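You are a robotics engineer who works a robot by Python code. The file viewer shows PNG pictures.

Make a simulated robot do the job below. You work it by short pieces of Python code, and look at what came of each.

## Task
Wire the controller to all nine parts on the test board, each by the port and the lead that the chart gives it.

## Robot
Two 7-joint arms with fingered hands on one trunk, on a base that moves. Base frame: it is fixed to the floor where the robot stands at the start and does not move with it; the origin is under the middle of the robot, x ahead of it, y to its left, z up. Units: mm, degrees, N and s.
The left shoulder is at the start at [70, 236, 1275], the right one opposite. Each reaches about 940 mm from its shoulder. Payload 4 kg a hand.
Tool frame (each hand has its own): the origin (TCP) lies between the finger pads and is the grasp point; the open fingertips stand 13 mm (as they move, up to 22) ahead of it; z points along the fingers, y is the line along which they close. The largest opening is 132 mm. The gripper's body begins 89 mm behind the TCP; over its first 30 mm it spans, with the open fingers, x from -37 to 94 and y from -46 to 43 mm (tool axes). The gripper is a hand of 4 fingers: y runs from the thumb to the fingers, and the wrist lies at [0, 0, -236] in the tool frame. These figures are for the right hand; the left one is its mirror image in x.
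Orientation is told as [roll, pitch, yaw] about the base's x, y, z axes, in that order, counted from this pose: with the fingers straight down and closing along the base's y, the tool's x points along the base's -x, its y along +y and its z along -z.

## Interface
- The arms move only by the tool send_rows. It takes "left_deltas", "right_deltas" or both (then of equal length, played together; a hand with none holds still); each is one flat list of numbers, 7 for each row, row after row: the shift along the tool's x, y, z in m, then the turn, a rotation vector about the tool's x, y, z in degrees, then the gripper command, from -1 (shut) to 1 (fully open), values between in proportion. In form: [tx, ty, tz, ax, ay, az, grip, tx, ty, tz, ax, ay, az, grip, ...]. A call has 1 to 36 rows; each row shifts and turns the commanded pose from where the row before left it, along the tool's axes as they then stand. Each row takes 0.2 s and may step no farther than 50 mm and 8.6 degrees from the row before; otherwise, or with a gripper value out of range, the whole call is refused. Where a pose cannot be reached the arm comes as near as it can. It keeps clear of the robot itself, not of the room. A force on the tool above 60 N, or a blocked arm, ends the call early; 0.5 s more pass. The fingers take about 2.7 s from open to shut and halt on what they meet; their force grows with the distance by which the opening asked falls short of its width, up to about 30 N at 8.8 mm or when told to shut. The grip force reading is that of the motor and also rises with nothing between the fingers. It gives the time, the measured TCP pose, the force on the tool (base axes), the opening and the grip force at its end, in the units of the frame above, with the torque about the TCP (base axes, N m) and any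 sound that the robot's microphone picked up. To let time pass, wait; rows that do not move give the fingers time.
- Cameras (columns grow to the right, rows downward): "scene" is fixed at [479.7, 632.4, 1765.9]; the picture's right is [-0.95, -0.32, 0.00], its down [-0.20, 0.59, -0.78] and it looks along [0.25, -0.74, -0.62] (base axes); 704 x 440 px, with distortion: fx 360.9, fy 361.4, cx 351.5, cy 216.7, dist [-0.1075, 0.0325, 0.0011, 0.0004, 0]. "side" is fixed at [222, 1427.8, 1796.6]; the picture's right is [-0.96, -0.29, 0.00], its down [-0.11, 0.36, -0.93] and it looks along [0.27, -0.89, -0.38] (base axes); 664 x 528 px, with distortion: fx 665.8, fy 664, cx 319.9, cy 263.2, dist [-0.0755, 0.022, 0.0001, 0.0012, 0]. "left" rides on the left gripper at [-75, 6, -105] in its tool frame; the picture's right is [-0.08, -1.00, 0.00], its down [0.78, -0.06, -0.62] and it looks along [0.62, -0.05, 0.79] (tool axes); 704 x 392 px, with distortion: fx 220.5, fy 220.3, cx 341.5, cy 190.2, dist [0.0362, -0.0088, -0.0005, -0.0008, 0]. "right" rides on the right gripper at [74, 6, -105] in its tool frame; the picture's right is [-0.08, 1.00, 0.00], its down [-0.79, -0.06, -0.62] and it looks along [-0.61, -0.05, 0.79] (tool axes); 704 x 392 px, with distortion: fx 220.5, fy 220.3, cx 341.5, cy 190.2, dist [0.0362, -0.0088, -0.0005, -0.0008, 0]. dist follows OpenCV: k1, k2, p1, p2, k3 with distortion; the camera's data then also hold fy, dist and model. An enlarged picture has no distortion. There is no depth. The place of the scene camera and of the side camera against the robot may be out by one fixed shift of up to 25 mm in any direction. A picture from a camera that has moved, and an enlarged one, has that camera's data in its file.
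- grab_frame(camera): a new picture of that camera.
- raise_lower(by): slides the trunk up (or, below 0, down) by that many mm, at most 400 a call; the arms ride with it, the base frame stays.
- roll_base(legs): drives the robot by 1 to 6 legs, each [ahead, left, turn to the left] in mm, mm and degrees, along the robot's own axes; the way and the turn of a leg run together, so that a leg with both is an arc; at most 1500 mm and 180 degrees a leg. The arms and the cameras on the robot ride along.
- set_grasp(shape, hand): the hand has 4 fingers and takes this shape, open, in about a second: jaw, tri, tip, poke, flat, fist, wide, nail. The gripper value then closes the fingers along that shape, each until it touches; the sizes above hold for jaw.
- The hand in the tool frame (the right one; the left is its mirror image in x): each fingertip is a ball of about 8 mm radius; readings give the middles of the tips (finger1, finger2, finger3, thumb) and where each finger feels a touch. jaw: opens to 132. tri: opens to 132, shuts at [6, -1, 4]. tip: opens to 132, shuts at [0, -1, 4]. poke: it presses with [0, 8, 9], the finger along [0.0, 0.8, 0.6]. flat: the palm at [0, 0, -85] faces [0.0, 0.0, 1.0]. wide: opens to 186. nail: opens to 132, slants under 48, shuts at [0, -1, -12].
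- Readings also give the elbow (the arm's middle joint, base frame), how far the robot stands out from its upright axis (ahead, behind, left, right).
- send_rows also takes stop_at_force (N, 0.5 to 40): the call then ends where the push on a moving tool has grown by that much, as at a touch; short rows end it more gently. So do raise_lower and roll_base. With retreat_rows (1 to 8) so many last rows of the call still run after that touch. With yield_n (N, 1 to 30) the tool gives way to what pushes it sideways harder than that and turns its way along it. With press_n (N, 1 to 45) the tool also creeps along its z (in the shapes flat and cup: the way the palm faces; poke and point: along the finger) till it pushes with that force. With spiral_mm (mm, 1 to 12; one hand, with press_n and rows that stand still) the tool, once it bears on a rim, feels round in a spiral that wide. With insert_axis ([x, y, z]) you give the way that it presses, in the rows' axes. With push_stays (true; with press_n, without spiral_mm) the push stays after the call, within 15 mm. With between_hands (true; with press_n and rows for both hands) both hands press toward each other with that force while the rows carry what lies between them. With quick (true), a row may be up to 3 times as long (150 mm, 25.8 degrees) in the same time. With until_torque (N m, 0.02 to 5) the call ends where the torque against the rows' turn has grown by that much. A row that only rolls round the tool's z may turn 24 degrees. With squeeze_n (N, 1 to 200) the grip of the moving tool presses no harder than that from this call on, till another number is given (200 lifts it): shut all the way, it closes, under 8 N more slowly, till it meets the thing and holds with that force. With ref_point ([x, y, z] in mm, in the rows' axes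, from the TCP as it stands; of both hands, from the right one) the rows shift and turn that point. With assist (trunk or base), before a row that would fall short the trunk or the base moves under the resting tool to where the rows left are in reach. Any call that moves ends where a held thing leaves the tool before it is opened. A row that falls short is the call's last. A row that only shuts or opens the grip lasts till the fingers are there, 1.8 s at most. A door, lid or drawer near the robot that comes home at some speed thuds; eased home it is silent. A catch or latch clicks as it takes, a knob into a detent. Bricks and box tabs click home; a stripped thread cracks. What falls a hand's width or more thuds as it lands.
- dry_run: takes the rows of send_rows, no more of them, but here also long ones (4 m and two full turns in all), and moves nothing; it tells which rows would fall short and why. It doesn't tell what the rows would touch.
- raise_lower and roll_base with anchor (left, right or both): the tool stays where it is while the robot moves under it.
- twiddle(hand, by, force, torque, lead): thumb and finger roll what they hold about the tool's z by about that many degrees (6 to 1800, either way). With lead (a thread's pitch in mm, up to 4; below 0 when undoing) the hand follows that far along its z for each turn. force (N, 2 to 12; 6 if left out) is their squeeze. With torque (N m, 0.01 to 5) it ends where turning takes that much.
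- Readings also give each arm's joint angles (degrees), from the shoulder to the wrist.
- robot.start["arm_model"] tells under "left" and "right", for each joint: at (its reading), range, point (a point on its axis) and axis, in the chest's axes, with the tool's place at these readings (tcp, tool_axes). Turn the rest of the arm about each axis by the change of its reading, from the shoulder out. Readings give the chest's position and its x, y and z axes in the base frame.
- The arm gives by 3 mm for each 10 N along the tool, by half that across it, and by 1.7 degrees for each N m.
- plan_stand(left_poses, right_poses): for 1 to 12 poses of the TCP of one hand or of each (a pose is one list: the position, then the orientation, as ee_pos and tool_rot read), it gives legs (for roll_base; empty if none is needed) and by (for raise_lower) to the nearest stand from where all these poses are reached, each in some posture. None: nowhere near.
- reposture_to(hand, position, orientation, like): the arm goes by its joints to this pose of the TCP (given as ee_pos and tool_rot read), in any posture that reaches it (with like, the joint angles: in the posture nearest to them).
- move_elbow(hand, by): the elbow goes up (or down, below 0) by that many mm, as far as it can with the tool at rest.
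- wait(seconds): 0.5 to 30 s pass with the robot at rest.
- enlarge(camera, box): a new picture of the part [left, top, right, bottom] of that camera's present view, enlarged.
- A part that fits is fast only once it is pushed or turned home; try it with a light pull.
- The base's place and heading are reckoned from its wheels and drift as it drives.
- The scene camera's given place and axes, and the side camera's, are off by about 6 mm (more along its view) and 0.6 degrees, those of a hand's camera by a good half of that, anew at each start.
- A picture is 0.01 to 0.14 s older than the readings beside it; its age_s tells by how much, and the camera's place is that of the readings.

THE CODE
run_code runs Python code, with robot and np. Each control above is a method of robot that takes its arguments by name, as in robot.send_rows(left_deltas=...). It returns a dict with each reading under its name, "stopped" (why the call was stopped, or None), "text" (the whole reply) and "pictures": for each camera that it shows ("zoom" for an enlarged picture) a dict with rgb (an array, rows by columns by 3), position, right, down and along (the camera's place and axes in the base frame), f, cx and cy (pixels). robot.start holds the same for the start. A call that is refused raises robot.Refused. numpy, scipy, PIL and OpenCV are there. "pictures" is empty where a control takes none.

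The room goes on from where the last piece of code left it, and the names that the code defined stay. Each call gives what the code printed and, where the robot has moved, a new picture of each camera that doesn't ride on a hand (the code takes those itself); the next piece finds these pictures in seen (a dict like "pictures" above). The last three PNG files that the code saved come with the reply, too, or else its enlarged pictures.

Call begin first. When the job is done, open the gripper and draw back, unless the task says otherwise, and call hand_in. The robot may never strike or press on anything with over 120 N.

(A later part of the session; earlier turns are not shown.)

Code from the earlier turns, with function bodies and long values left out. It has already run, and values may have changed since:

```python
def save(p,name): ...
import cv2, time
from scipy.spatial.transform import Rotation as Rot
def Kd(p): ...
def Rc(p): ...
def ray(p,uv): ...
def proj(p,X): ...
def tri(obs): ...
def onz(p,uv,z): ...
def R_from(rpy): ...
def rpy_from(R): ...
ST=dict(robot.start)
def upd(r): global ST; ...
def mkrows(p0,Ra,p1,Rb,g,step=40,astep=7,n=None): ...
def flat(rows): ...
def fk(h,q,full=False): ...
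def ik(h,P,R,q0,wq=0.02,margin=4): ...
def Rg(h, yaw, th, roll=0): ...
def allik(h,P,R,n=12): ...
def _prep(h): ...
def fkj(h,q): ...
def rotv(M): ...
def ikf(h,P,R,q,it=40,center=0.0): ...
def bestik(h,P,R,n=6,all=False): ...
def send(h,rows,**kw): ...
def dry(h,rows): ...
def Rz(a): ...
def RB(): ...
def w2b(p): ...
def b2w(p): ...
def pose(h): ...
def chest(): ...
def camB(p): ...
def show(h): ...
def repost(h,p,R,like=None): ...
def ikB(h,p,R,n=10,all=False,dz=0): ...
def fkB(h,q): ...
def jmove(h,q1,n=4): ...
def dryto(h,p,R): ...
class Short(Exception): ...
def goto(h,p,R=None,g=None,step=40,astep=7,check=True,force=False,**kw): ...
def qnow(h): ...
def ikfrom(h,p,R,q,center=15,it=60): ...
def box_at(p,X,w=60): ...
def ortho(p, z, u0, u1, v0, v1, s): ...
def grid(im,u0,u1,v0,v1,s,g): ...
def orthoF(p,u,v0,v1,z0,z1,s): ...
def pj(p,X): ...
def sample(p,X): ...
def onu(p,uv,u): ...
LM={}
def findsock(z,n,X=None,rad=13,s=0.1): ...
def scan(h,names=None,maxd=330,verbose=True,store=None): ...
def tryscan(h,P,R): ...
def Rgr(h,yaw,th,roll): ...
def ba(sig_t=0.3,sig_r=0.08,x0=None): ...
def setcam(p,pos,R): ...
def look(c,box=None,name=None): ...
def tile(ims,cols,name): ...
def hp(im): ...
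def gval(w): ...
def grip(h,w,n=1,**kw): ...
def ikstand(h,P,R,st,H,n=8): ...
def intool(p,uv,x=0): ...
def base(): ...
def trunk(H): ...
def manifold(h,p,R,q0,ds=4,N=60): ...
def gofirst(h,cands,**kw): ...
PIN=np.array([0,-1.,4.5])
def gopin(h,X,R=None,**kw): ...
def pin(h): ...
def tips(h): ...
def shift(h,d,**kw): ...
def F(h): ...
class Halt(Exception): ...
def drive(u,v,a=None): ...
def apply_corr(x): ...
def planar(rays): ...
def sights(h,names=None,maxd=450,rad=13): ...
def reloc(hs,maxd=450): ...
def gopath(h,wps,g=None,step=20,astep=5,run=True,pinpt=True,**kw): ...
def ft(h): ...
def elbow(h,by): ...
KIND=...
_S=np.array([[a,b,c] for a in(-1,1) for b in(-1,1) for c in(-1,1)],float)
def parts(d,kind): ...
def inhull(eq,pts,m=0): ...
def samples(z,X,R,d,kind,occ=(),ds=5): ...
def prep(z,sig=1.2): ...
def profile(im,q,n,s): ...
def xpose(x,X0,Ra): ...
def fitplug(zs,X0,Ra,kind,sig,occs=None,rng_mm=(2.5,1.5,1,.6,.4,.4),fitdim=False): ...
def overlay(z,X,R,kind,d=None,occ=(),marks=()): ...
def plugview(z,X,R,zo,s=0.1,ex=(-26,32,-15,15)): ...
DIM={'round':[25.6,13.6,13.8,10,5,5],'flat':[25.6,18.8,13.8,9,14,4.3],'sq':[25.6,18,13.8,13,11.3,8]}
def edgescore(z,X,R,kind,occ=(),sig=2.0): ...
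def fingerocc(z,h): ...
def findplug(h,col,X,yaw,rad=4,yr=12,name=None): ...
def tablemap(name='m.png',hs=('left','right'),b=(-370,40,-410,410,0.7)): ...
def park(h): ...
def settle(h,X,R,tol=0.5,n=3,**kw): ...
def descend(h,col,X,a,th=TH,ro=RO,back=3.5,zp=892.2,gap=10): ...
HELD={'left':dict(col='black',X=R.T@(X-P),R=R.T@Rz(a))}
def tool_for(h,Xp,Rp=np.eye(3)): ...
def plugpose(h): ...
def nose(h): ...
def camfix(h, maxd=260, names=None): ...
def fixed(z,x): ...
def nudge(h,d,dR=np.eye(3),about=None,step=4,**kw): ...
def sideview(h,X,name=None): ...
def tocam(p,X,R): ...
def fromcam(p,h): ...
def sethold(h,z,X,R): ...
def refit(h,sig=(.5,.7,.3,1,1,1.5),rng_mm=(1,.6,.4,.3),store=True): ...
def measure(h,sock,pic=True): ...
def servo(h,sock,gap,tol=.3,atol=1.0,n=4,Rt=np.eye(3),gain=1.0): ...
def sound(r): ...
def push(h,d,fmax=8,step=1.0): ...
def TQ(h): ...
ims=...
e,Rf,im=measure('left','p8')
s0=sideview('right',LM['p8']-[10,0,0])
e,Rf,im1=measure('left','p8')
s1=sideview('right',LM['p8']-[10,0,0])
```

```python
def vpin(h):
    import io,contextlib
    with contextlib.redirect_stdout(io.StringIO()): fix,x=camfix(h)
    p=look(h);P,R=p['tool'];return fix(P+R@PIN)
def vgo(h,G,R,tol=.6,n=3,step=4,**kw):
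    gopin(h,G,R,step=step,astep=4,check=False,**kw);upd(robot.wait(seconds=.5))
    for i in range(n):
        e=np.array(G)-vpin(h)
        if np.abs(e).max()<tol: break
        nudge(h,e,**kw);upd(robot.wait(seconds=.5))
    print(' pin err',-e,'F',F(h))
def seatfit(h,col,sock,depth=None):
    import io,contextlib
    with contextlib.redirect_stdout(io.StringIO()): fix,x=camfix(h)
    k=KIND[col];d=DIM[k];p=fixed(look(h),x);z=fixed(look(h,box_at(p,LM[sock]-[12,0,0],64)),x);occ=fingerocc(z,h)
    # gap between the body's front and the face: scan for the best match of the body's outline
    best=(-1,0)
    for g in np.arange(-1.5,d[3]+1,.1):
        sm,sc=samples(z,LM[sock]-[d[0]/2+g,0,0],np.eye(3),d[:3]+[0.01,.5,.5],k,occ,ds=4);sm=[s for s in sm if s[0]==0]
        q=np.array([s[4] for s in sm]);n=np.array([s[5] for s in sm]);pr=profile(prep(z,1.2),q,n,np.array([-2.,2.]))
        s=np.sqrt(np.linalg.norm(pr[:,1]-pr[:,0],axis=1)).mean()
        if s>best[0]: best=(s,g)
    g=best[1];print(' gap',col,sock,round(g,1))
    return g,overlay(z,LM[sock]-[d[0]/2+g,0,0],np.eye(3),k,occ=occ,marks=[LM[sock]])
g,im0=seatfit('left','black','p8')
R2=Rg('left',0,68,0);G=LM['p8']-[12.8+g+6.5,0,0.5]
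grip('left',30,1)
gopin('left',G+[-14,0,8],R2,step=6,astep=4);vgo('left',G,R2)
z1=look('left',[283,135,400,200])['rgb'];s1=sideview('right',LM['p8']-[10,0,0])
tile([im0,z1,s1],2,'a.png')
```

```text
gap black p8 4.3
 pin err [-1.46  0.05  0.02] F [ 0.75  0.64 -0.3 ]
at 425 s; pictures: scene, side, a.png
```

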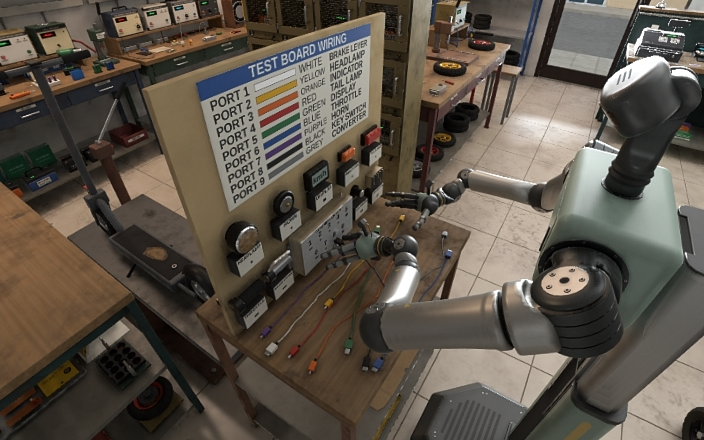

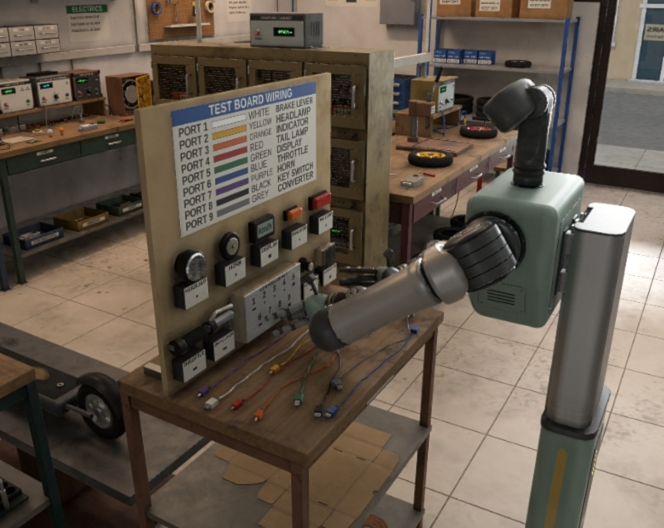

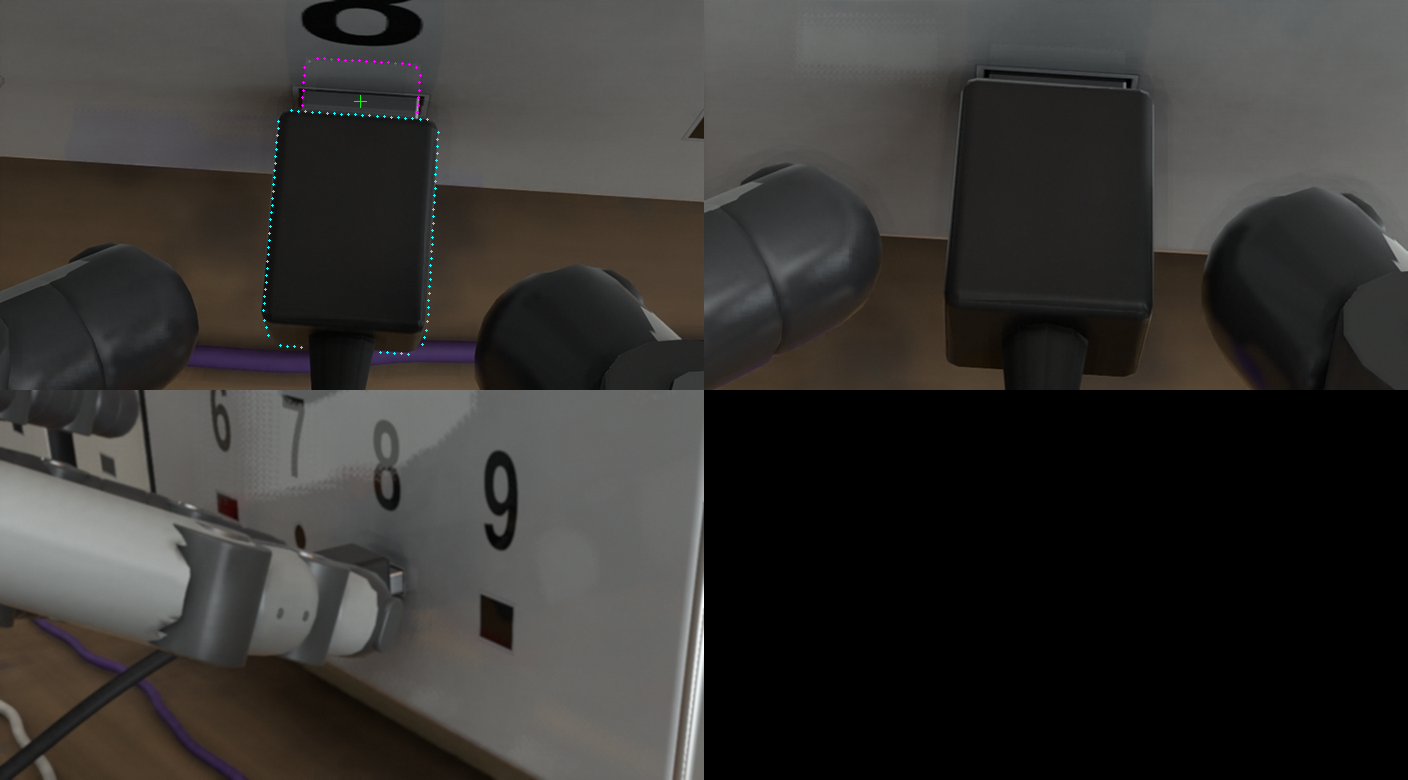

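```python
r=send('left',[[0,0,0,0,0,0,-1]]*2,squeeze_n=25);print(ft('left'),F('left'),sound(r))
u0=vpin('left');ims=[]
for i in range(7):
    r=push('left',2,fmax=10);print(i,vpin('left')-u0,'F',F('left'),'T',TQ('left'),'gf',ST['left_finger_force'],ST['left_touch'][0])
    ims.append(look('left',[283,135,400,200])['rgb'][:250,150:550])
    if F('left')[0]<-19: break
tile(ims,4,'a.png')
```

```text
(13.7, 24.8, [[-22.4, 86.5, -0.8], [0.0, 14.7, 4.0], [22.6, 88.8, -1.1], [-0.4, -15.3, 2.7]]) [ 2.39 -0.34  0.  ] []
0 [ 0.51 -0.18 -0.47] F [-2.2  0.4  0.4] T [ 0.   -0.01  0.  ] gf 24.8 None
1 [ 3.14 -0.08 -1.54] F [-5.06  0.92  0.4 ] T [ 0.02 -0.01  0.05] gf 25.1 None
2 [ 3.52 -0.12 -1.3 ] F [-8.33  0.69  0.2 ] T [-0.01  0.01  0.02] gf 24.8 None
3 [ 2.57  1.01 -1.29] F [-11.06   1.15  -0.1 ] T [-0.    0.01  0.06] gf 25.1 None
 SOUND ['heard: snap']
4 [6.38 0.23 0.43] F [-9.53  1.59 -0.1 ] T [-0.   -0.03  0.07] gf 25.0 None
5 [ 6.09 -0.92 -1.  ] F [-11.92   0.17   1.1 ] T [0.01 0.02 0.02] gf 25.4 None
6 [ 5.82 -1.83 -0.04] F [-15.48   0.59   1.2 ] T [0.02 0.03 0.07] gf 24.7 None
at 435 s; pictures: scene, side, a.png
```

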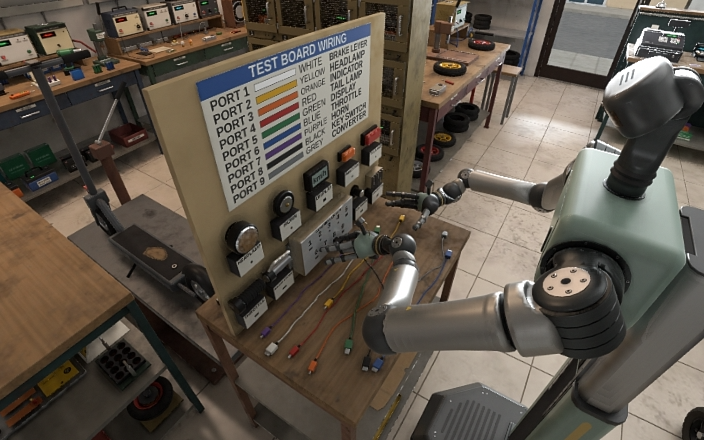

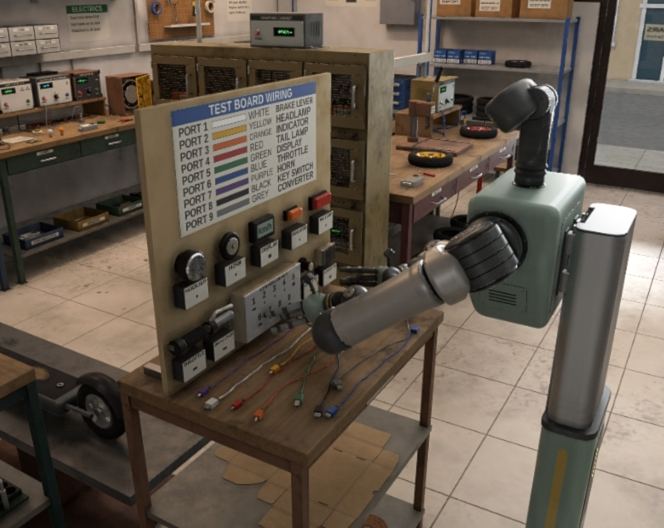

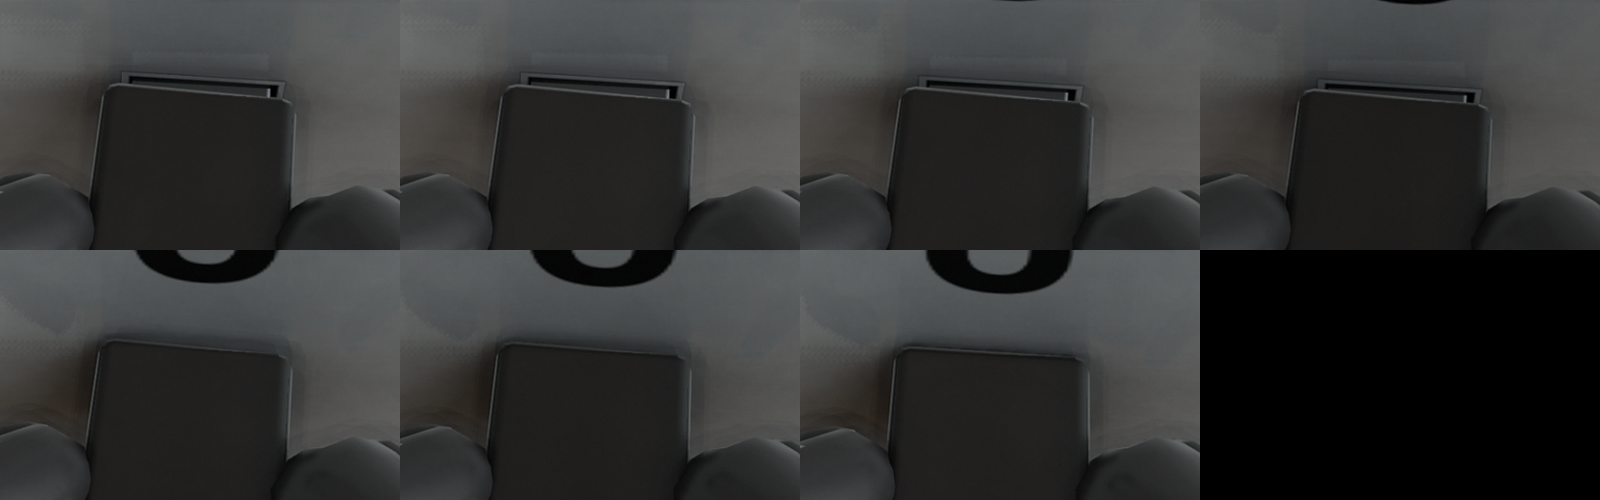

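```python
def Fm(h):
    upd(robot.wait(seconds=.6));return F(h)
def unload(h,target=0.0,n=4):
    for i in range(n):
        f=Fm(h);e=f-[target,0,0]
        if abs(e[0])<1 and np.abs(e[1:]).max()<1.5: break
        nudge(h,np.clip(e*[.55,.25,.25],-9,9),step=2)
    return f
print('rest',unload('left'));print('pull',unload('left',3.5,3));za=look('left',[283,135,400,200])['rgb'];print('rest',unload('left'))
grip('left',29,2);shift('left',[-12,0,22],step=6,force=True);upd(robot.wait(seconds=.5))
g,im0=seatfit('left','black','p8');s1=sideview('right',LM['p8']-[10,0,0])
tile([za,im0,s1],2,'a.png')
PINC={}
for h in('left','right'):
    p=look(h);P,R=p['tool'];PINC[h]=Rc(p).T@(P+R@PIN-p['position']);print(PINC[h])
def vpin(h):
    import io,contextlib
    with contextlib.redirect_stdout(io.StringIO()): fix,x=camfix(h)
    p=fixed(look(h),x);return p['position']+Rc(p)@PINC[h]
```

```text
rest [ 0.08 -1.33  0.  ]
pull [ 4.86 -0.25  0.1 ]
rest [-0.8   1.33  0.3 ]
 gap black p8 0.1
[ -0.45  -5.66 125.  ]
[ -2.11  -6.08 129.37]
at 447 s; pictures: scene, side, a.png
```

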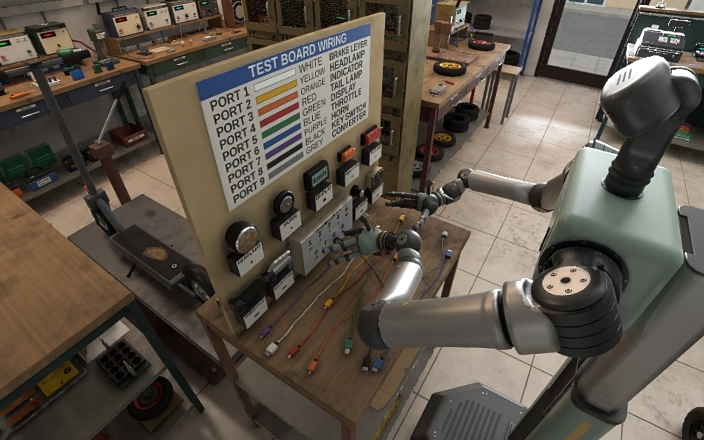

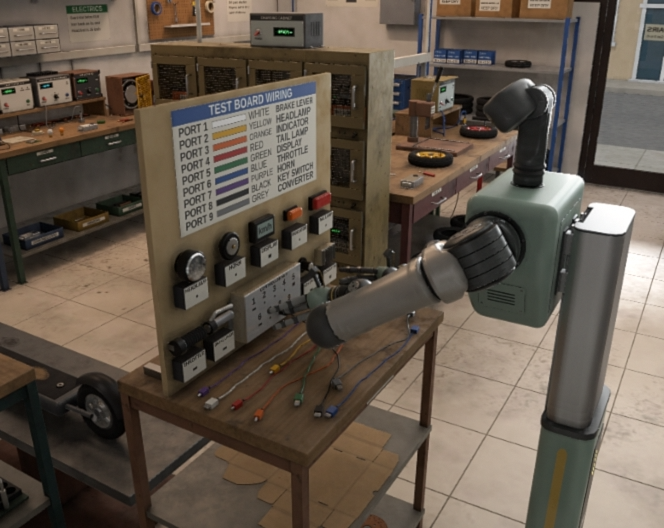

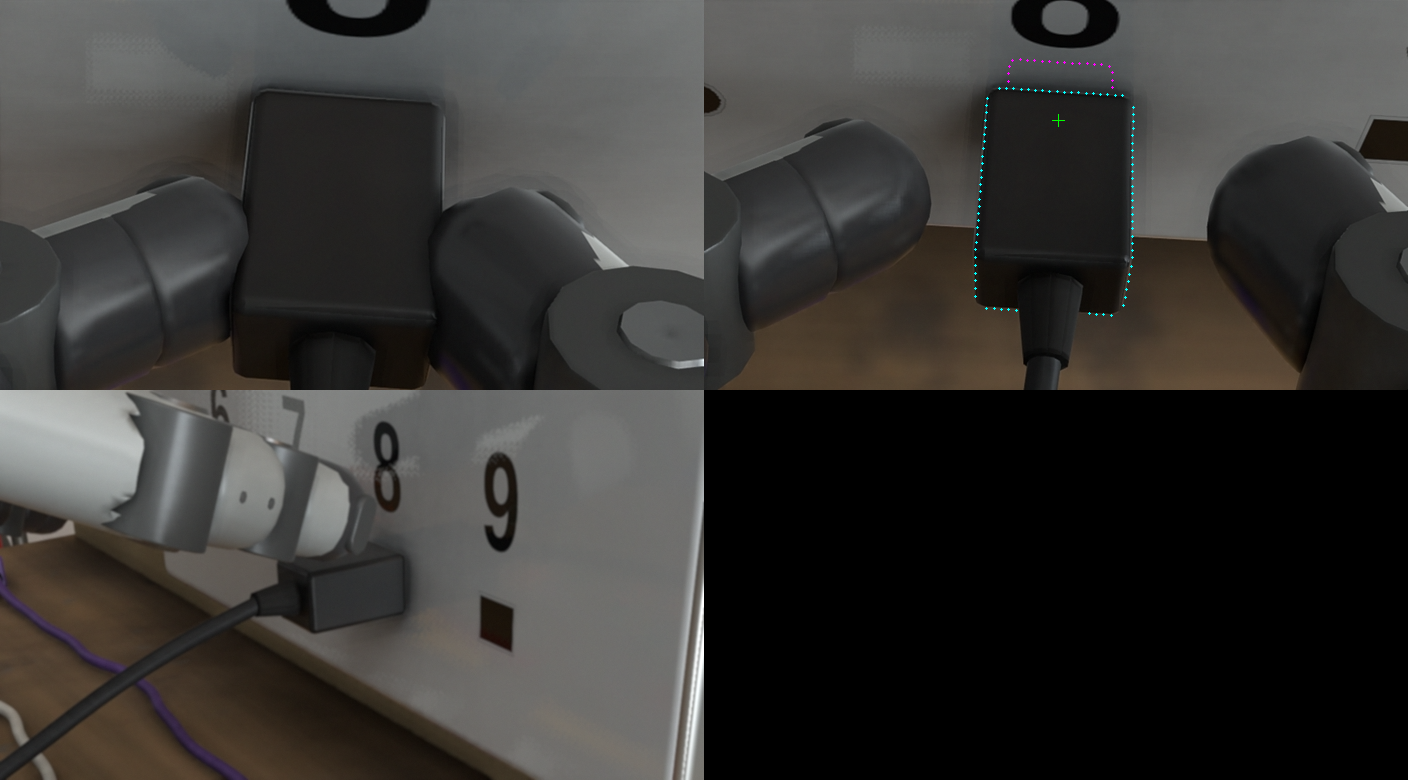

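```python
DONE=[('black','p8')]
SG={'left':1,'right':-1}
def hover(h,col,X,a,via=(),th=55,ro=5.5,dl=5,rad=5,yr=12,z=928):
    if ST[h+'_grip_width']<36: grip(h,38,1,squeeze_n=200)
    gopath(h,list(via)+[((X[0],X[1],z),Rg(h,a+SG[h]*dl,th,ro))],step=30,astep=6);upd(robot.wait(seconds=.5))
    return findplug(h,col,X,a,rad=rad,yr=yr)
def pick(h,col,X,a,th=55,ro=5.5,dl=5,back=5.5,zp=892.4,gap=9,lift=35):
    R=Rg(h,a+SG[h]*dl,th,ro);G=np.array([X[0],X[1],0])-Rz(a)@[back,0,0]
    grip(h,DIM[KIND[col]][1]+gap,1,squeeze_n=200)
    gopin(h,G+[0,0,zp+14],R,step=12,check=False);settle(h,G+[0,0,zp+14],R,tol=1,n=1)
    r=gopin(h,G+[0,0,zp+1.5],R,step=4,stop_at_force=4,check=False)
    if not r['stopped']: settle(h,G+[0,0,zp],R,tol=.6,n=2,stop_at_force=3)
    print('pin err',pin(h)-G-[0,0,zp],'tips z',tips(h)[:,2],'F',F(h))
    if pin(h)[2]>zp+3: raise Halt('stopped high')
    X,a,im0=findplug(h,col,X,a,rad=1,yr=0)
    HELD[h]=dict(col=col);sethold(h,look(h),X,Rz(a))
    send(h,[[0,0,0,0,0,0,-1]],squeeze_n=25)
    shift(h,[0,0,lift],step=8,force=True,check=False);upd(robot.wait(seconds=.5));print(ft(h)[:2],ST[h+'_touch'])
    im1=refit(h,sig=(1,1,.7,1.5,1.5,3),rng_mm=(2,1.2,.8,.5,.3));im1=refit(h)
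    held(h);return [im0,im1]
def held(h):
    Hh=HELD[h];q=Hh['Rc'].T@(PINC[h]-Hh['Xc']);Rt=Hh['R'].T
    print('pinch in plug',q.round(1),'lean',round(np.degrees(np.arctan2(Rt[0,2],-Rt[2,2])),1),'y axis',np.degrees(np.arcsin(Rt[[0,2],1])).round(1))
gopath('right',[((-180,-330,1040),Rg('right',45,75))],step=30,astep=7);park('right')
shift('left',[-40,0,40],step=20)
X,a,im=hover('left','grey',(-280,-311),-80,via=[((-180,-170,1000),Rg('left',-45,58))])
show('left');tile([im,look('left')['rgb']],2,'a.png')
```

```text
grey at [-280.33 -310.17  889.  ] yaw -79.3 inl 0.74
left B [-280.8  -307.12  930.4 ] rpy [  9.6  -54.7  -83.23] F [-0.12  0.07  0.5 ] w 37.7 gf 0.1 q [ 42.8   4.3 -80.7  93.1 -23.4 -35.2 136.7] elb [-392.6   231.53 1079.2 ]
at 456 s; pictures: scene, side, a.png
```

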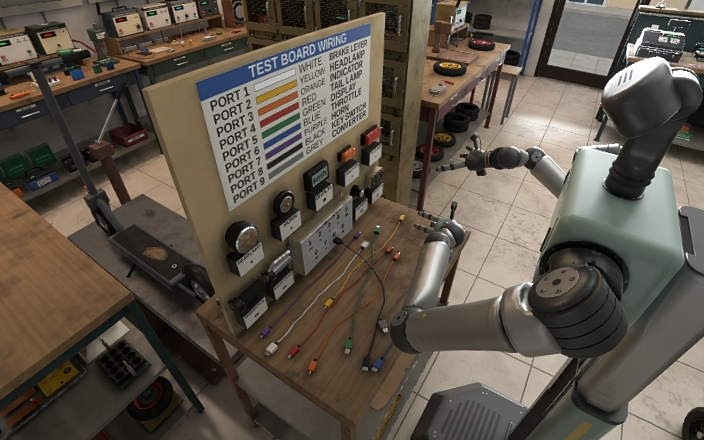

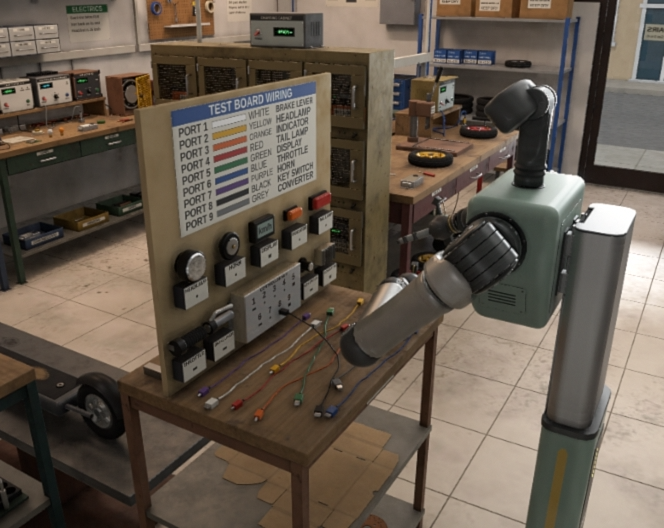

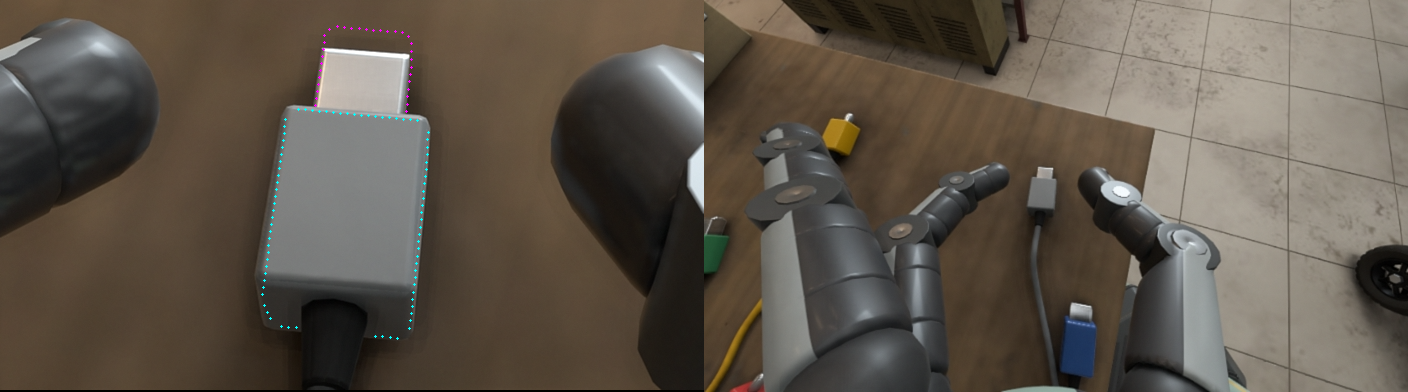

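```python
assert np.linalg.norm(X[:2]-[-280,-311])<6 and np.linalg.norm(pin('left')[:2]-X[:2])<10
tile(pick('left','grey',X,a),2,'a.png')
```

```text
pin err [-1.78  0.65  0.23] tips z [931.35 894.24 891.82 891.96] F [-0.43  1.12  2.4 ]
grey at [-280.5  -310.46  889.  ] yaw -78.5 inl 0.75
(14.6, 11.2) [None, [0.3, 9.8, 5.2], None, [0.3, -9.9, 4.3]]
refit [-0.44 -2.34  3.83  2.09 18.06  2.7 ] inl 0.86 132
refit [-0.01 -0.    0.01  0.05  0.   -0.  ] inl 0.86 132
pinch in plug [-5.5 -0.1 -0.6] lean 72.8 y axis [-2.5  2.3]
at 465 s; pictures: scene, side, a.png
```

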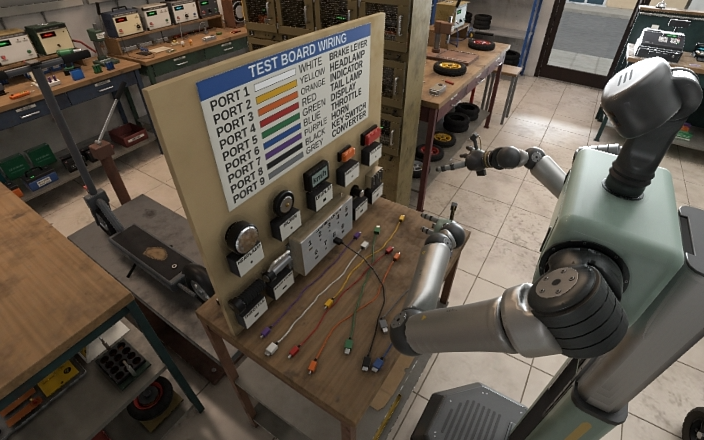

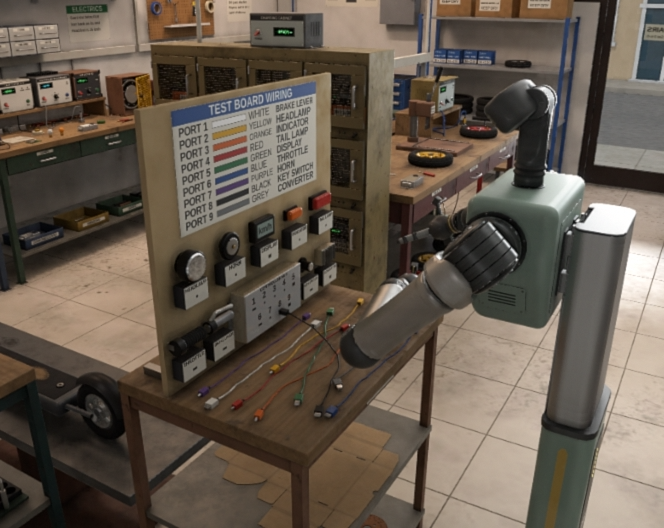

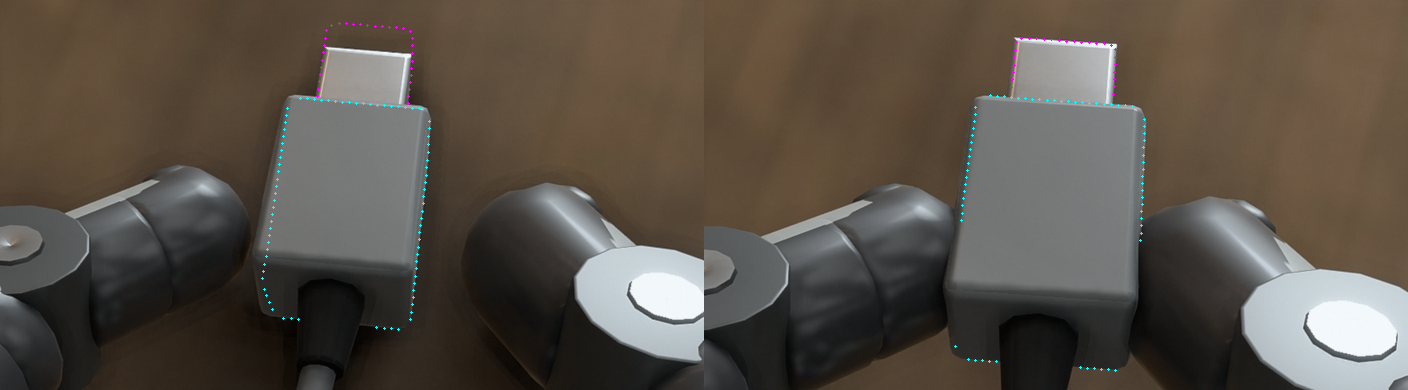

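```python
def refit2(h,dd=(-4,-2,0,2),dp=(-6,0,6),store=True):
    k=KIND[HELD[h]['col']];p=look(h);X,R=fromcam(p,h);z=look(h,box_at(p,X+R@[5,0,0],64));occ=fingerocc(z,h)
    v=X-z['position'];v/=np.linalg.norm(v);res=[]
    for d in dd:
        for a in dp:
            X1,R1,I=fitplug([z],X+v*d,R@Rot.from_euler('y',a,degrees=True).as_matrix(),k,[1,1,1,1.2,2.5,2],[occ],rng_mm=(1,.6,.4,.25))
            res.append((edgescore(z,X1,R1,k,occ,1.2),X1,R1,I))
    res.sort(key=lambda r:-r[0])
    print([(round(float(s),2),round(float((X1-X)@v),1),round(float(np.degrees(rotv(R.T@R1))[1]),1),round(I['inl'],2)) for s,X1,R1,I in res[:5]])
    s,X1,R1,I=res[0]
    if store: sethold(h,z,X1,R1)
    held(h);return overlay(z,X1,R1,k,occ=occ)
im=refit2('left');tile([im],1,'a.png')
```

```text
[(6.93, -0.2, 0.2, 0.86), (6.93, -0.2, 0.1, 0.86), (6.93, -0.1, 0.1, 0.86), (6.93, -0.1, 0.1, 0.86), (6.93, -0.1, 0.1, 0.86)]
pinch in plug [-5.4 -0.1 -0.8] lean 73.0 y axis [-2.5  2.4]
at 465 s; pictures: a.png
```

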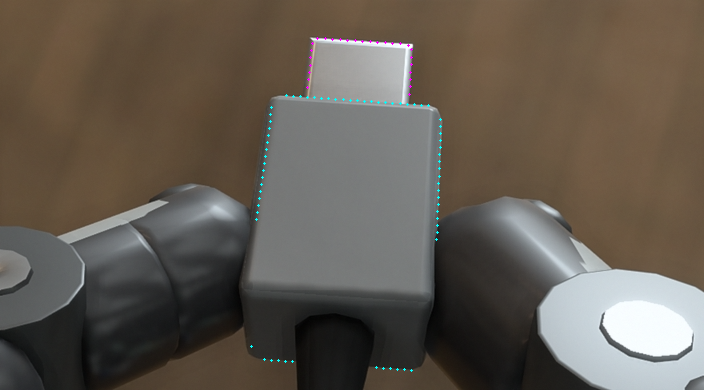

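```python
def prep(z,sig=1.2):
    if ('pq',sig) not in z:
        im=cv2.GaussianBlur(np.sqrt(z['rgb'].astype(np.float32)/255)*255,(0,0),sig)
        r,g,b=im[...,0],im[...,1],im[...,2]
        z[('pq',sig)]=np.ascontiguousarray(np.stack([.45*(r+g+b)/3,1.6*(r-b),2.0*((r+b)/2-g)],-1))
    return z[('pq',sig)]
im=refit2('left');tile([im],1,'a.png')
```

```text
[(4.47, -4.0, 3.0, 0.78), (4.47, -4.1, 3.1, 0.78), (4.47, -4.0, 3.0, 0.78), (4.47, -3.9, 2.9, 0.78), (4.47, -3.9, 2.9, 0.78)]
pinch in plug [-2.8 -0.3 -4.3] lean 75.9 y axis [-2.9  2.5]
at 465 s; pictures: a.png
```

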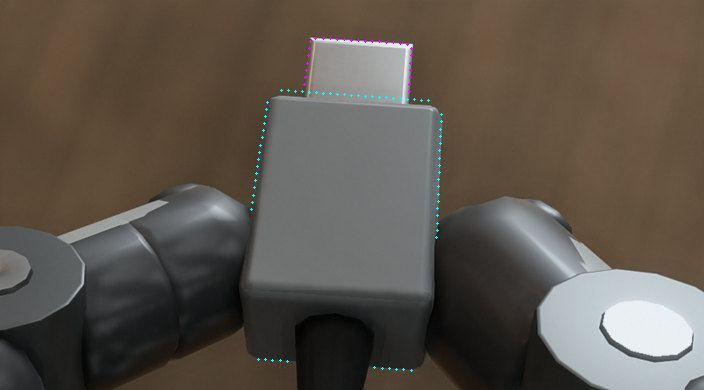

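```python
def carry(h,sock,gap=28,via=(),Rt=np.eye(3),back=30,up=8):
    P1,R1=tool_for(h,LM[sock]-[nose(h)+gap,0,0],Rt)
    gopath(h,[(np.array(X,float)-R@PIN,R) for X,R in via]+[(P1+[-back,0,up],R1),(P1,R1)],pinpt=False,step=20,astep=5)
    upd(robot.wait(seconds=.5));show(h)
def quiet(f,*a,**k):
    import io,contextlib
    with contextlib.redirect_stdout(io.StringIO()): return f(*a,**k)
def twoview(h,fitdim=False,store=True,sig=(2,1,2,1.5,3,1.5),rng_mm=(2,1.5,1,.6,.4,.3)):
    o='right' if h=='left' else 'left';k=KIND[HELD[h]['col']]
    _,xl=camfix(h);_,xr=camfix(o,maxd=450)
    p=fixed(look(h),xl);X,R=fromcam(p,h);zl=fixed(look(h,box_at(p,X+R@[5,0,0],64)),xl)
    q=fixed(look(o),xr);zr=fixed(look(o,box_at(q,X+R@[5,0,0],58)),xr);zr['tool']=zl['tool']
    o1=fingerocc(zl,h);o2=fingerocc(zr,h);o2=[o2[1]]
    X2,R2,I=fitplug([zl,zr],X,R,k,list(sig),[o1,o2],rng_mm=rng_mm,fitdim=fitdim);print('two',I['x'][:6],I['d'],round(I['inl'],2))
    if store:
        Xc,Rc_=tocam(zl,X2,R2);p0=look(h);sethold(h,p0,p0['position']+Rc(p0)@Xc,Rc(p0)@Rc_);held(h)
    global LASTV;LASTV=(zl,zr,o1,o2,X2,R2)
    return [overlay(zl,X2,R2,k,I['d'],occ=o1),cv2.resize(overlay(zr,X2,R2,k,I['d'],occ=o2)[98:293,176:528],None,fx=2,fy=2,interpolation=cv2.INTER_CUBIC)]
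quiet(refit2,'left',dd=(3,),dp=(-2,),store=False)
carry('left','p9',30,via=[((-270,-270,975),Rg('left',-70,60,4)),((-150,-150,985),Rg('left',-30,68,3))])
gopath('right',[((-170,-400,1020),Rg('right',45,75)),((-125,-285,975),Rg('right',68,88))],step=30,astep=7);upd(robot.wait(seconds=.5))
ims=twoview('left',fitdim=True,store=False);tile(ims,2,'a.png')
```

```text
left B [-66.06 -71.   946.9 ] rpy [ 10.6  -75.6   -7.23] F [-0.13 -0.98  0.1 ] w 14.1 gf 11.2 q [ 27.4  -3.8 -76.1  73.9  71.2 -37.5 100.4] elb [-467.21  182.36 1028.7 ]
camfix ['p6', 'p7', 'p9', 'key'] [-0.03 -0.6   0.22  0.03  0.01  0.02] res 0.06
camfix ['p3', 'p4', 'p5', 'p9', 'key'] [-0.28  0.36 -0.82 -0.    0.04 -0.07] res 0.08
two [-0.32  0.17  0.68  0.25  7.11  0.37] [25.5  18.14 14.32 17.07 11.78  7.86] 0.86
at 475 s; pictures: scene, side, a.png
```

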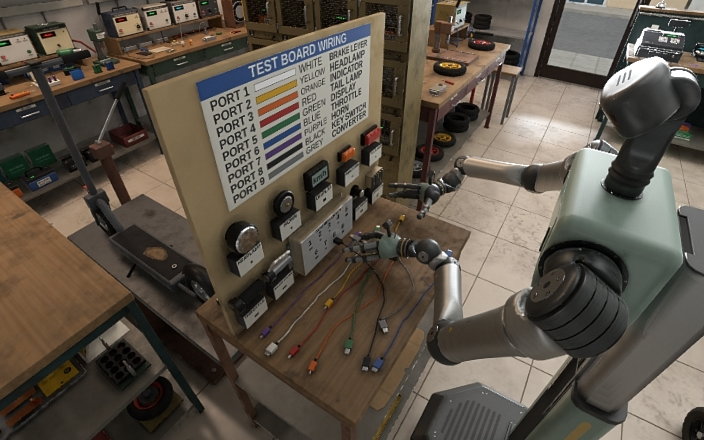

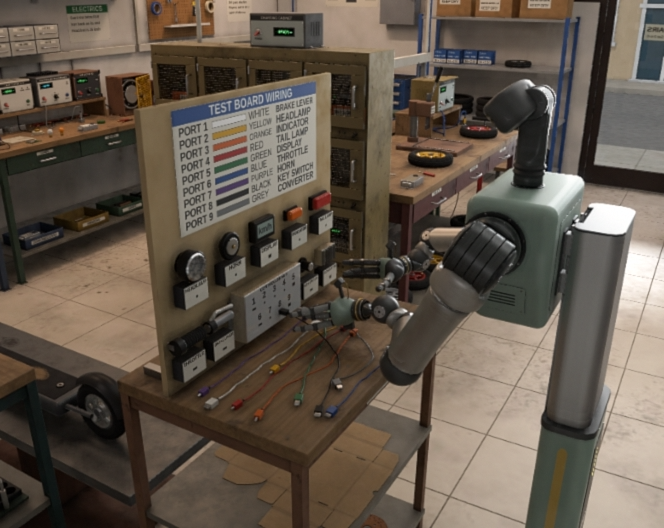

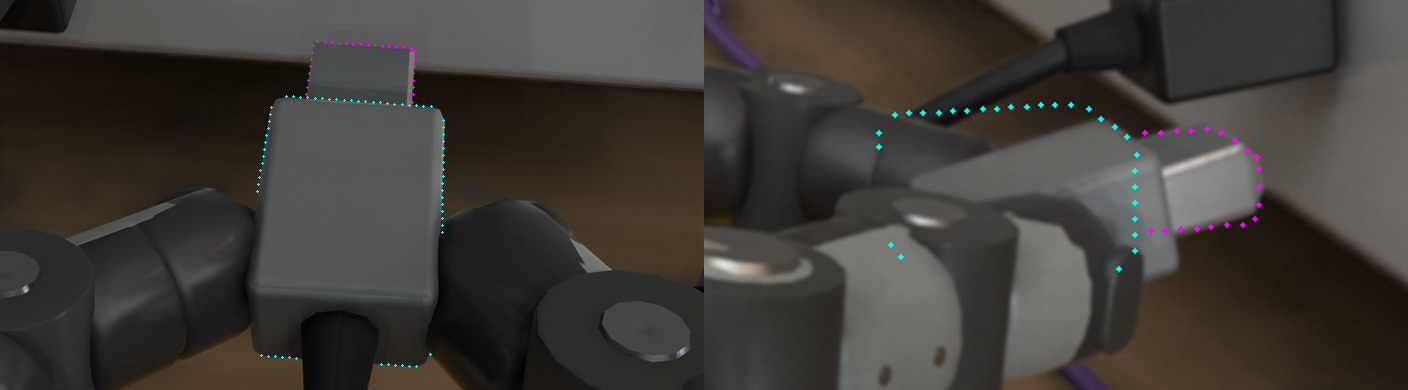

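```python
zl,zr,o1,o2,X2,R2=LASTV
A1=tri([(zl,(275,99)),(zr,(372.5,159.5))]);A2=tri([(zl,(440,107)),(zr,(400,176.5))]);A3=tri([(zl,(251,289)),(zr,(280,189.5))]);A4=tri([(zl,(412,49)),(zr,(444.5,171))])
for A in(A1,A2,A3,A4): print(A)
ax=A1[0]-A3[0];print('L',np.linalg.norm(ax),'pitch',np.degrees(np.arcsin(ax[2]/np.linalg.norm(ax))),'W',np.linalg.norm(A1[0]-A2[0]))
ex=ax/np.linalg.norm(ax);ey=A1[0]-A2[0];ey-=ex*(ey@ex);ey/=np.linalg.norm(ey);R3=np.c_[ex,ey,np.cross(ex,ey)]
KIND['grey']='sqg';DIM['sqg']=[25.6,19.5,16,11,11.6,8]
X3=(A2[0]+A3[0])/2-R3[:,2]*7.7;print('tip corner',R3.T@(A4[0]-X3))
X4,R4,I=fitplug([zl,zr],X3,R3,'sqg',[1,1,1,1.5,2,1.5],[o1,o2],rng_mm=(1,.8,.6,.4,.3),fitdim=True);print(I,Rot.from_matrix(R4).as_euler('xyz',degrees=True))
tile([overlay(zl,X4,R4,'sqg',I['d'],occ=o1),cv2.resize(overlay(zr,X4,R4,'sqg',I['d'],occ=o2)[98:293,176:528],None,fx=2,fy=2,interpolation=cv2.INTER_CUBIC)],2,'a.png')
```

```text
(array([-44.24, -61.29, 954.33]), [0.2, 0.2])
(array([-44.14, -79.18, 954.8 ]), [0.1, 0.1])
(array([-68.3 , -61.5 , 951.64]), [0.3, 0.3])
(array([-31.91, -75.84, 952.77]), [0.1, 0.1])
L 24.212306355960298 pitch 6.379630435683738 W 17.89404771758659
tip corner [24.05 -5.63  4.41]
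{'x': array([-0.01,  0.22,  1.4 ,  1.87,  1.  , -0.3 ,  0.08, -0.46, -2.33,  0.99,  0.22,  0.03]), 'inl': 0.9693877551020408, 'n': 196, 'd': array([25.68, 19.04, 13.67, 11.99, 11.82,  8.03])} [ 0.4  -5.38  0.2 ]
at 475 s; pictures: a.png
```

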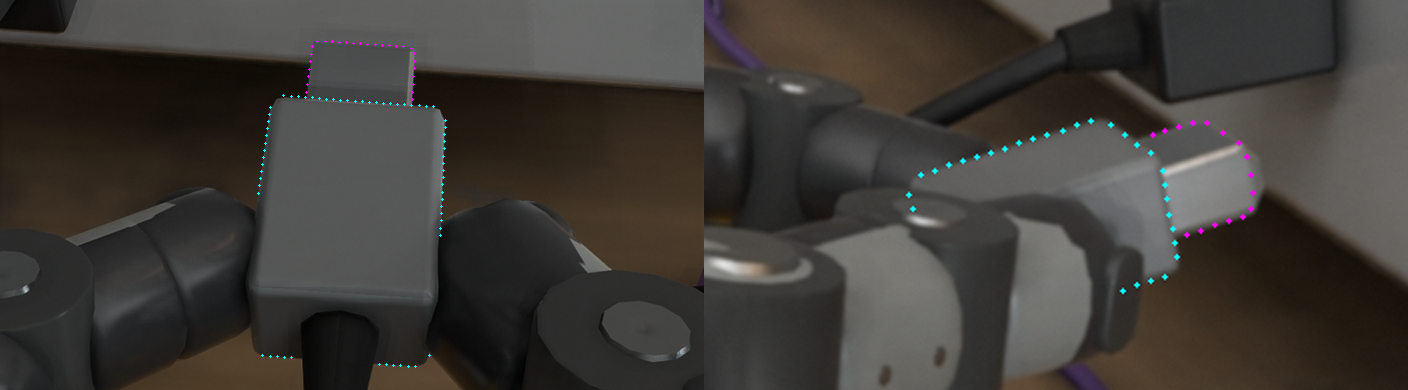

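```python
CH={'round':(1.8,1.0),'flat':(1.4,.85),'sq':(2.1,1.7)}
def parts(d,kind):
    L,Wd,H,lt,wt,ht=d;r=1.0;cl,ci=CH[kind]
    body=(_S*[L/2-r,Wd/2-r,H/2-r],r)
    if kind=='round':
        a=np.linspace(0,2*np.pi,16,endpoint=False)
        ring=lambda x,q:np.c_[np.full(16,x),q*np.cos(a),q*np.sin(a)]
        tip=(np.vstack([ring(L/2,wt/2),ring(L/2+lt-cl,wt/2),ring(L/2+lt,wt/2-ci)]),0)
    else:
        rect=lambda x,w,h:np.array([[x,a*w/2,b*h/2] for a in(-1,1) for b in(-1,1)])
        tip=(np.vstack([rect(L/2,wt,ht),rect(L/2+lt-cl,wt,ht),rect(L/2+lt,wt-2*ci,ht-2*ci)]),0)
    a=np.linspace(0,2*np.pi,12,endpoint=False)
    ring=lambda x,q:np.c_[np.full(12,x),q*np.cos(a),q*np.sin(a)]
    return body,tip,(np.vstack([ring(-L/2,4.0),ring(-L/2-10,2.6)]),0)
KIND['grey']='sq';DIM['sq']=[25.7,19.0,13.8,13,11.7,8]
Xc,Rc_=tocam(zl,X4,R4);p0=look('left');sethold('left',p0,p0['position']+Rc(p0)@Xc,Rc(p0)@Rc_)
ims=twoview('left',sig=(.7,.7,.7,1,1.5,1),rng_mm=(.8,.5,.3))
e,Rf,im=servo('left','p9',12,tol=1,n=2)
e,Rf,im=servo('left','p9',2.5,tol=.4,gain=.8)
tile(ims+[im,sideview('right',LM['p9']-[10,0,0])],2,'a.png');look('left',[190,90,490,257],'b.png');
```

```text
camfix ['p6', 'p7', 'p9', 'key'] [-0.03 -0.61  0.22  0.03  0.01  0.02] res 0.06
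camfix ['p3', 'p4', 'p5', 'p9', 'key'] [-0.29  0.35 -0.82 -0.    0.03 -0.07] res 0.07
two [-0.01 -0.01  0.   -0.    0.17  0.04] [25.7 19.  13.8 13.  11.7  8. ] 0.97
pinch in plug [-6.4 -0.6  0.2] lean 70.7 y axis [-2.6  2.5]
 tip [-29.79   1.82  -3.34] rpy [ 0.4 -5.2  0.2] F [-0.6  0.1  0.2] fix [-0.  -0.6  0.2] 4
 tip [-11.51  -0.81   0.34] rpy [ 0.  -0.1 -0.2] F [ 0.5  0.  -0.4] fix [0.7 0.8 1.4] 7
 tip [-11.51  -0.81   0.34] rpy [ 0.  -0.1 -0.2] F [ 0.5  0.  -0.4] fix [0.7 0.8 1.4] 7
 tip [-3.78  0.09 -0.12] rpy [ 0.  -0.  -0.1] F [ 0.3 -0.   0.2] fix [0.  0.9 0.2] 6
 tip [-3.22 -0.12 -0.24] rpy [ 0.  -0.1 -0.1] F [ 0.4 -0.5 -0.7] fix [-0.   0.8  0.1] 6
at 479 s; pictures: scene, side, a.png, b.png
```

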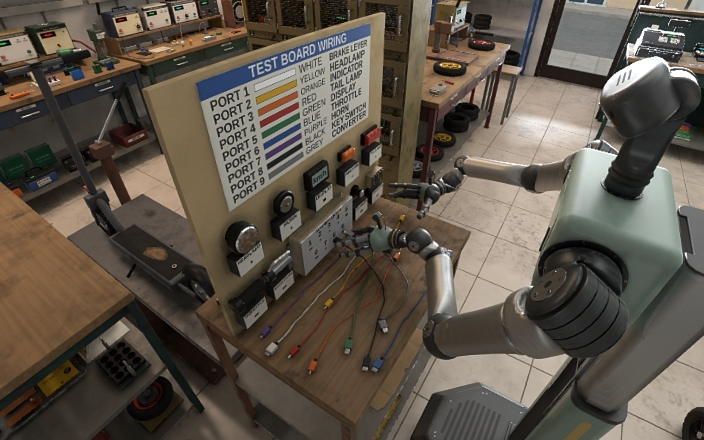

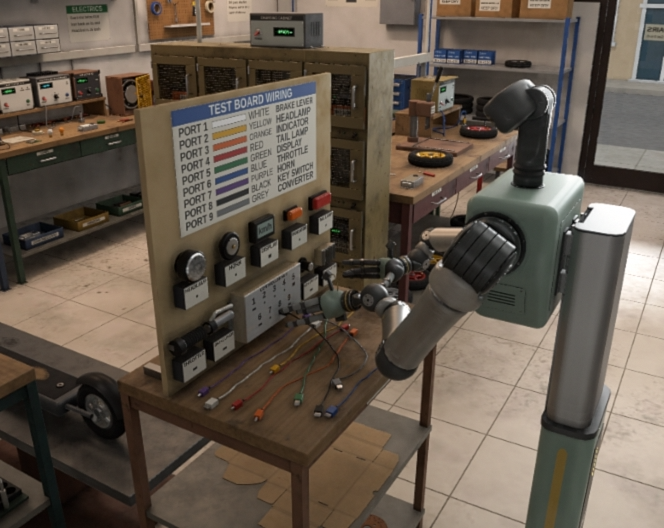

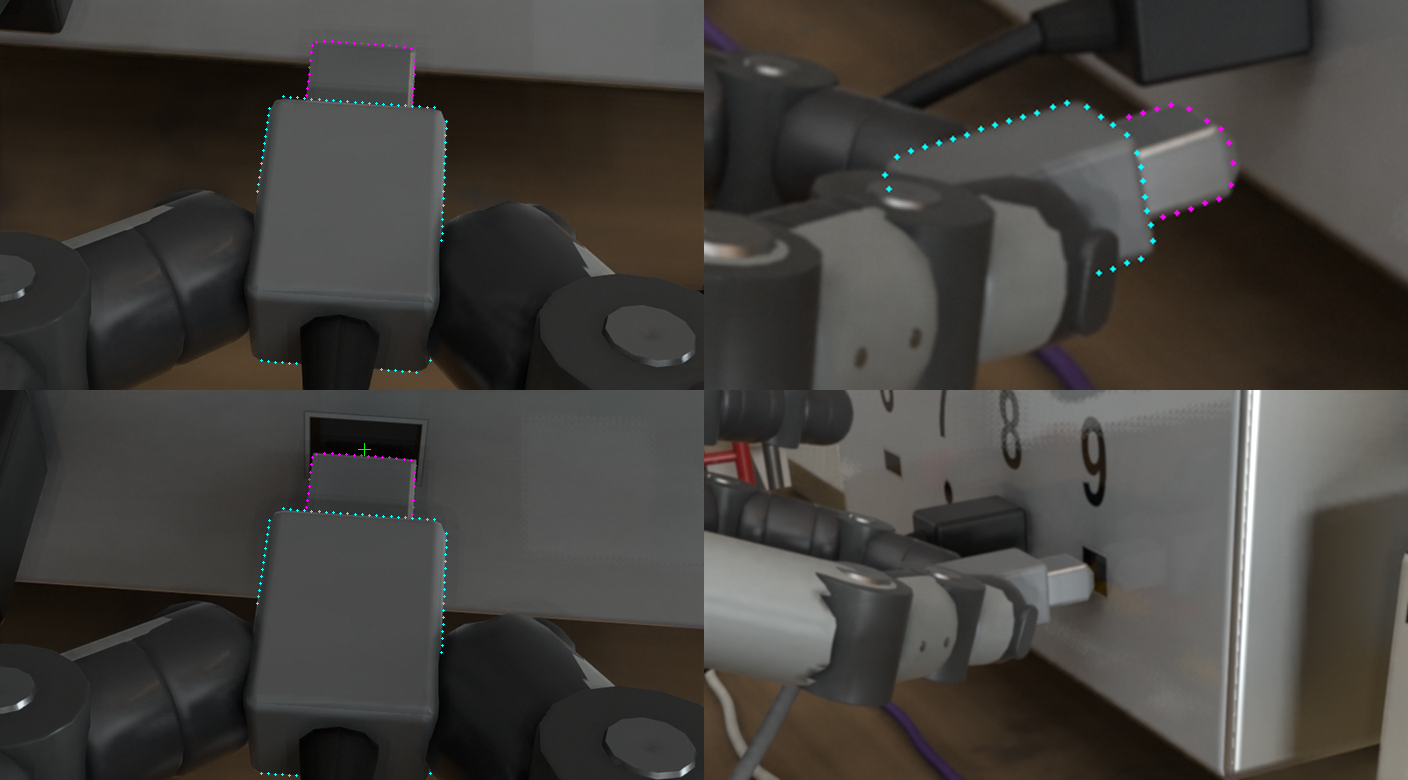

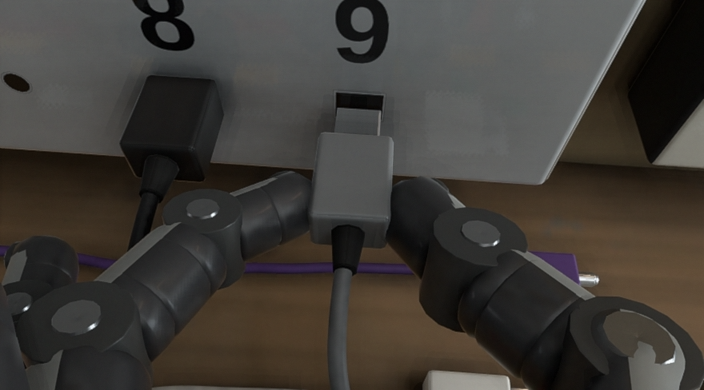

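```python
def press(h,sock,fmax=20,maxn=22,trim=True,stepmm=2.0):
    lt=DIM[KIND[HELD[h]['col']]][3];snap=False;log=[]
    for i in range(maxn):
        f=F(h);d=np.array([stepmm,0,0.])
        if trim and i>0: d[1:]=np.clip(np.where(np.abs(f[1:])>1.5,f[1:]*.12,0),-.4,.4)
        r=nudge(h,d,step=1.0,stop_at_force=10);s=sound(r);s+=sound(upd(robot.wait(seconds=.5)))
        e,_,_=quiet(measure,h,sock,pic=False);f=F(h)
        print(f' {i} depth {e[0]:.1f}/{lt} v {e[1]:.1f} z {e[2]:.1f} F',f.round(1),'T',TQ(h).round(2),s or '',[j for j in(0,2) if ST[h+'_touch'][j]] or '')
        if any('snap' in x or 'click' in x for x in s): snap=True;break
        if f[0]<-fmax or (e[0]<2.5 and f[0]<-6) or r['stopped']: break
    return snap
snap=press('left','p9')
tile([look('left',[220,100,440,222])['rgb'],sideview('right',LM['p9']-[10,0,0])],2,'a.png')
```

```text
0 depth -1.1/13 v 0.1 z -0.6 F [-1.  -0.4  0. ] T [ 0.04 -0.04  0.  ]  
 1 depth 0.9/13 v 0.3 z 0.2 F [ 0.3 -0.8  0. ] T [-0.    0.01  0.02]  
 2 depth 2.3/13 v 0.3 z -0.2 F [-1.4  0.3  0.1] T [ 0.04 -0.01 -0.01]  
 3 depth 3.6/13 v 0.5 z -0.4 F [-1.6 -0.7 -0.3] T [0.   0.02 0.01]  
 4 depth 5.3/13 v 0.2 z -0.1 F [-3.5 -0.5 -0.2] T [-0.02 -0.01 -0.02]  
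 5 depth 7.2/13 v 0.3 z 0.1 F [-3.4  0.  -0.7] T [-0.03 -0.01  0.  ]  
 6 depth 8.2/13 v 0.2 z -0.3 F [-4.4 -1.2  0.3] T [-0.01 -0.    0.04]  
 7 depth 9.1/13 v 0.2 z -0.1 F [-7.6 -1.7 -0.1] T [ 0.01 -0.02 -0.01]  
 8 depth 10.2/13 v -0.1 z -0.6 F [-10.   -0.1   0.1] T [0.03 0.02 0.03]  
 9 depth 11.0/13 v -0.3 z -0.3 F [-12.3   0.8  -0.1] T [-0.01  0.01  0.05]  
 10 depth 14.5/13 v -0.0 z -0.0 F [-8.8 -0.4 -0.4] T [-0.01  0.02  0.01] ['heard: snap']
at 493 s; pictures: scene, side, a.png
```

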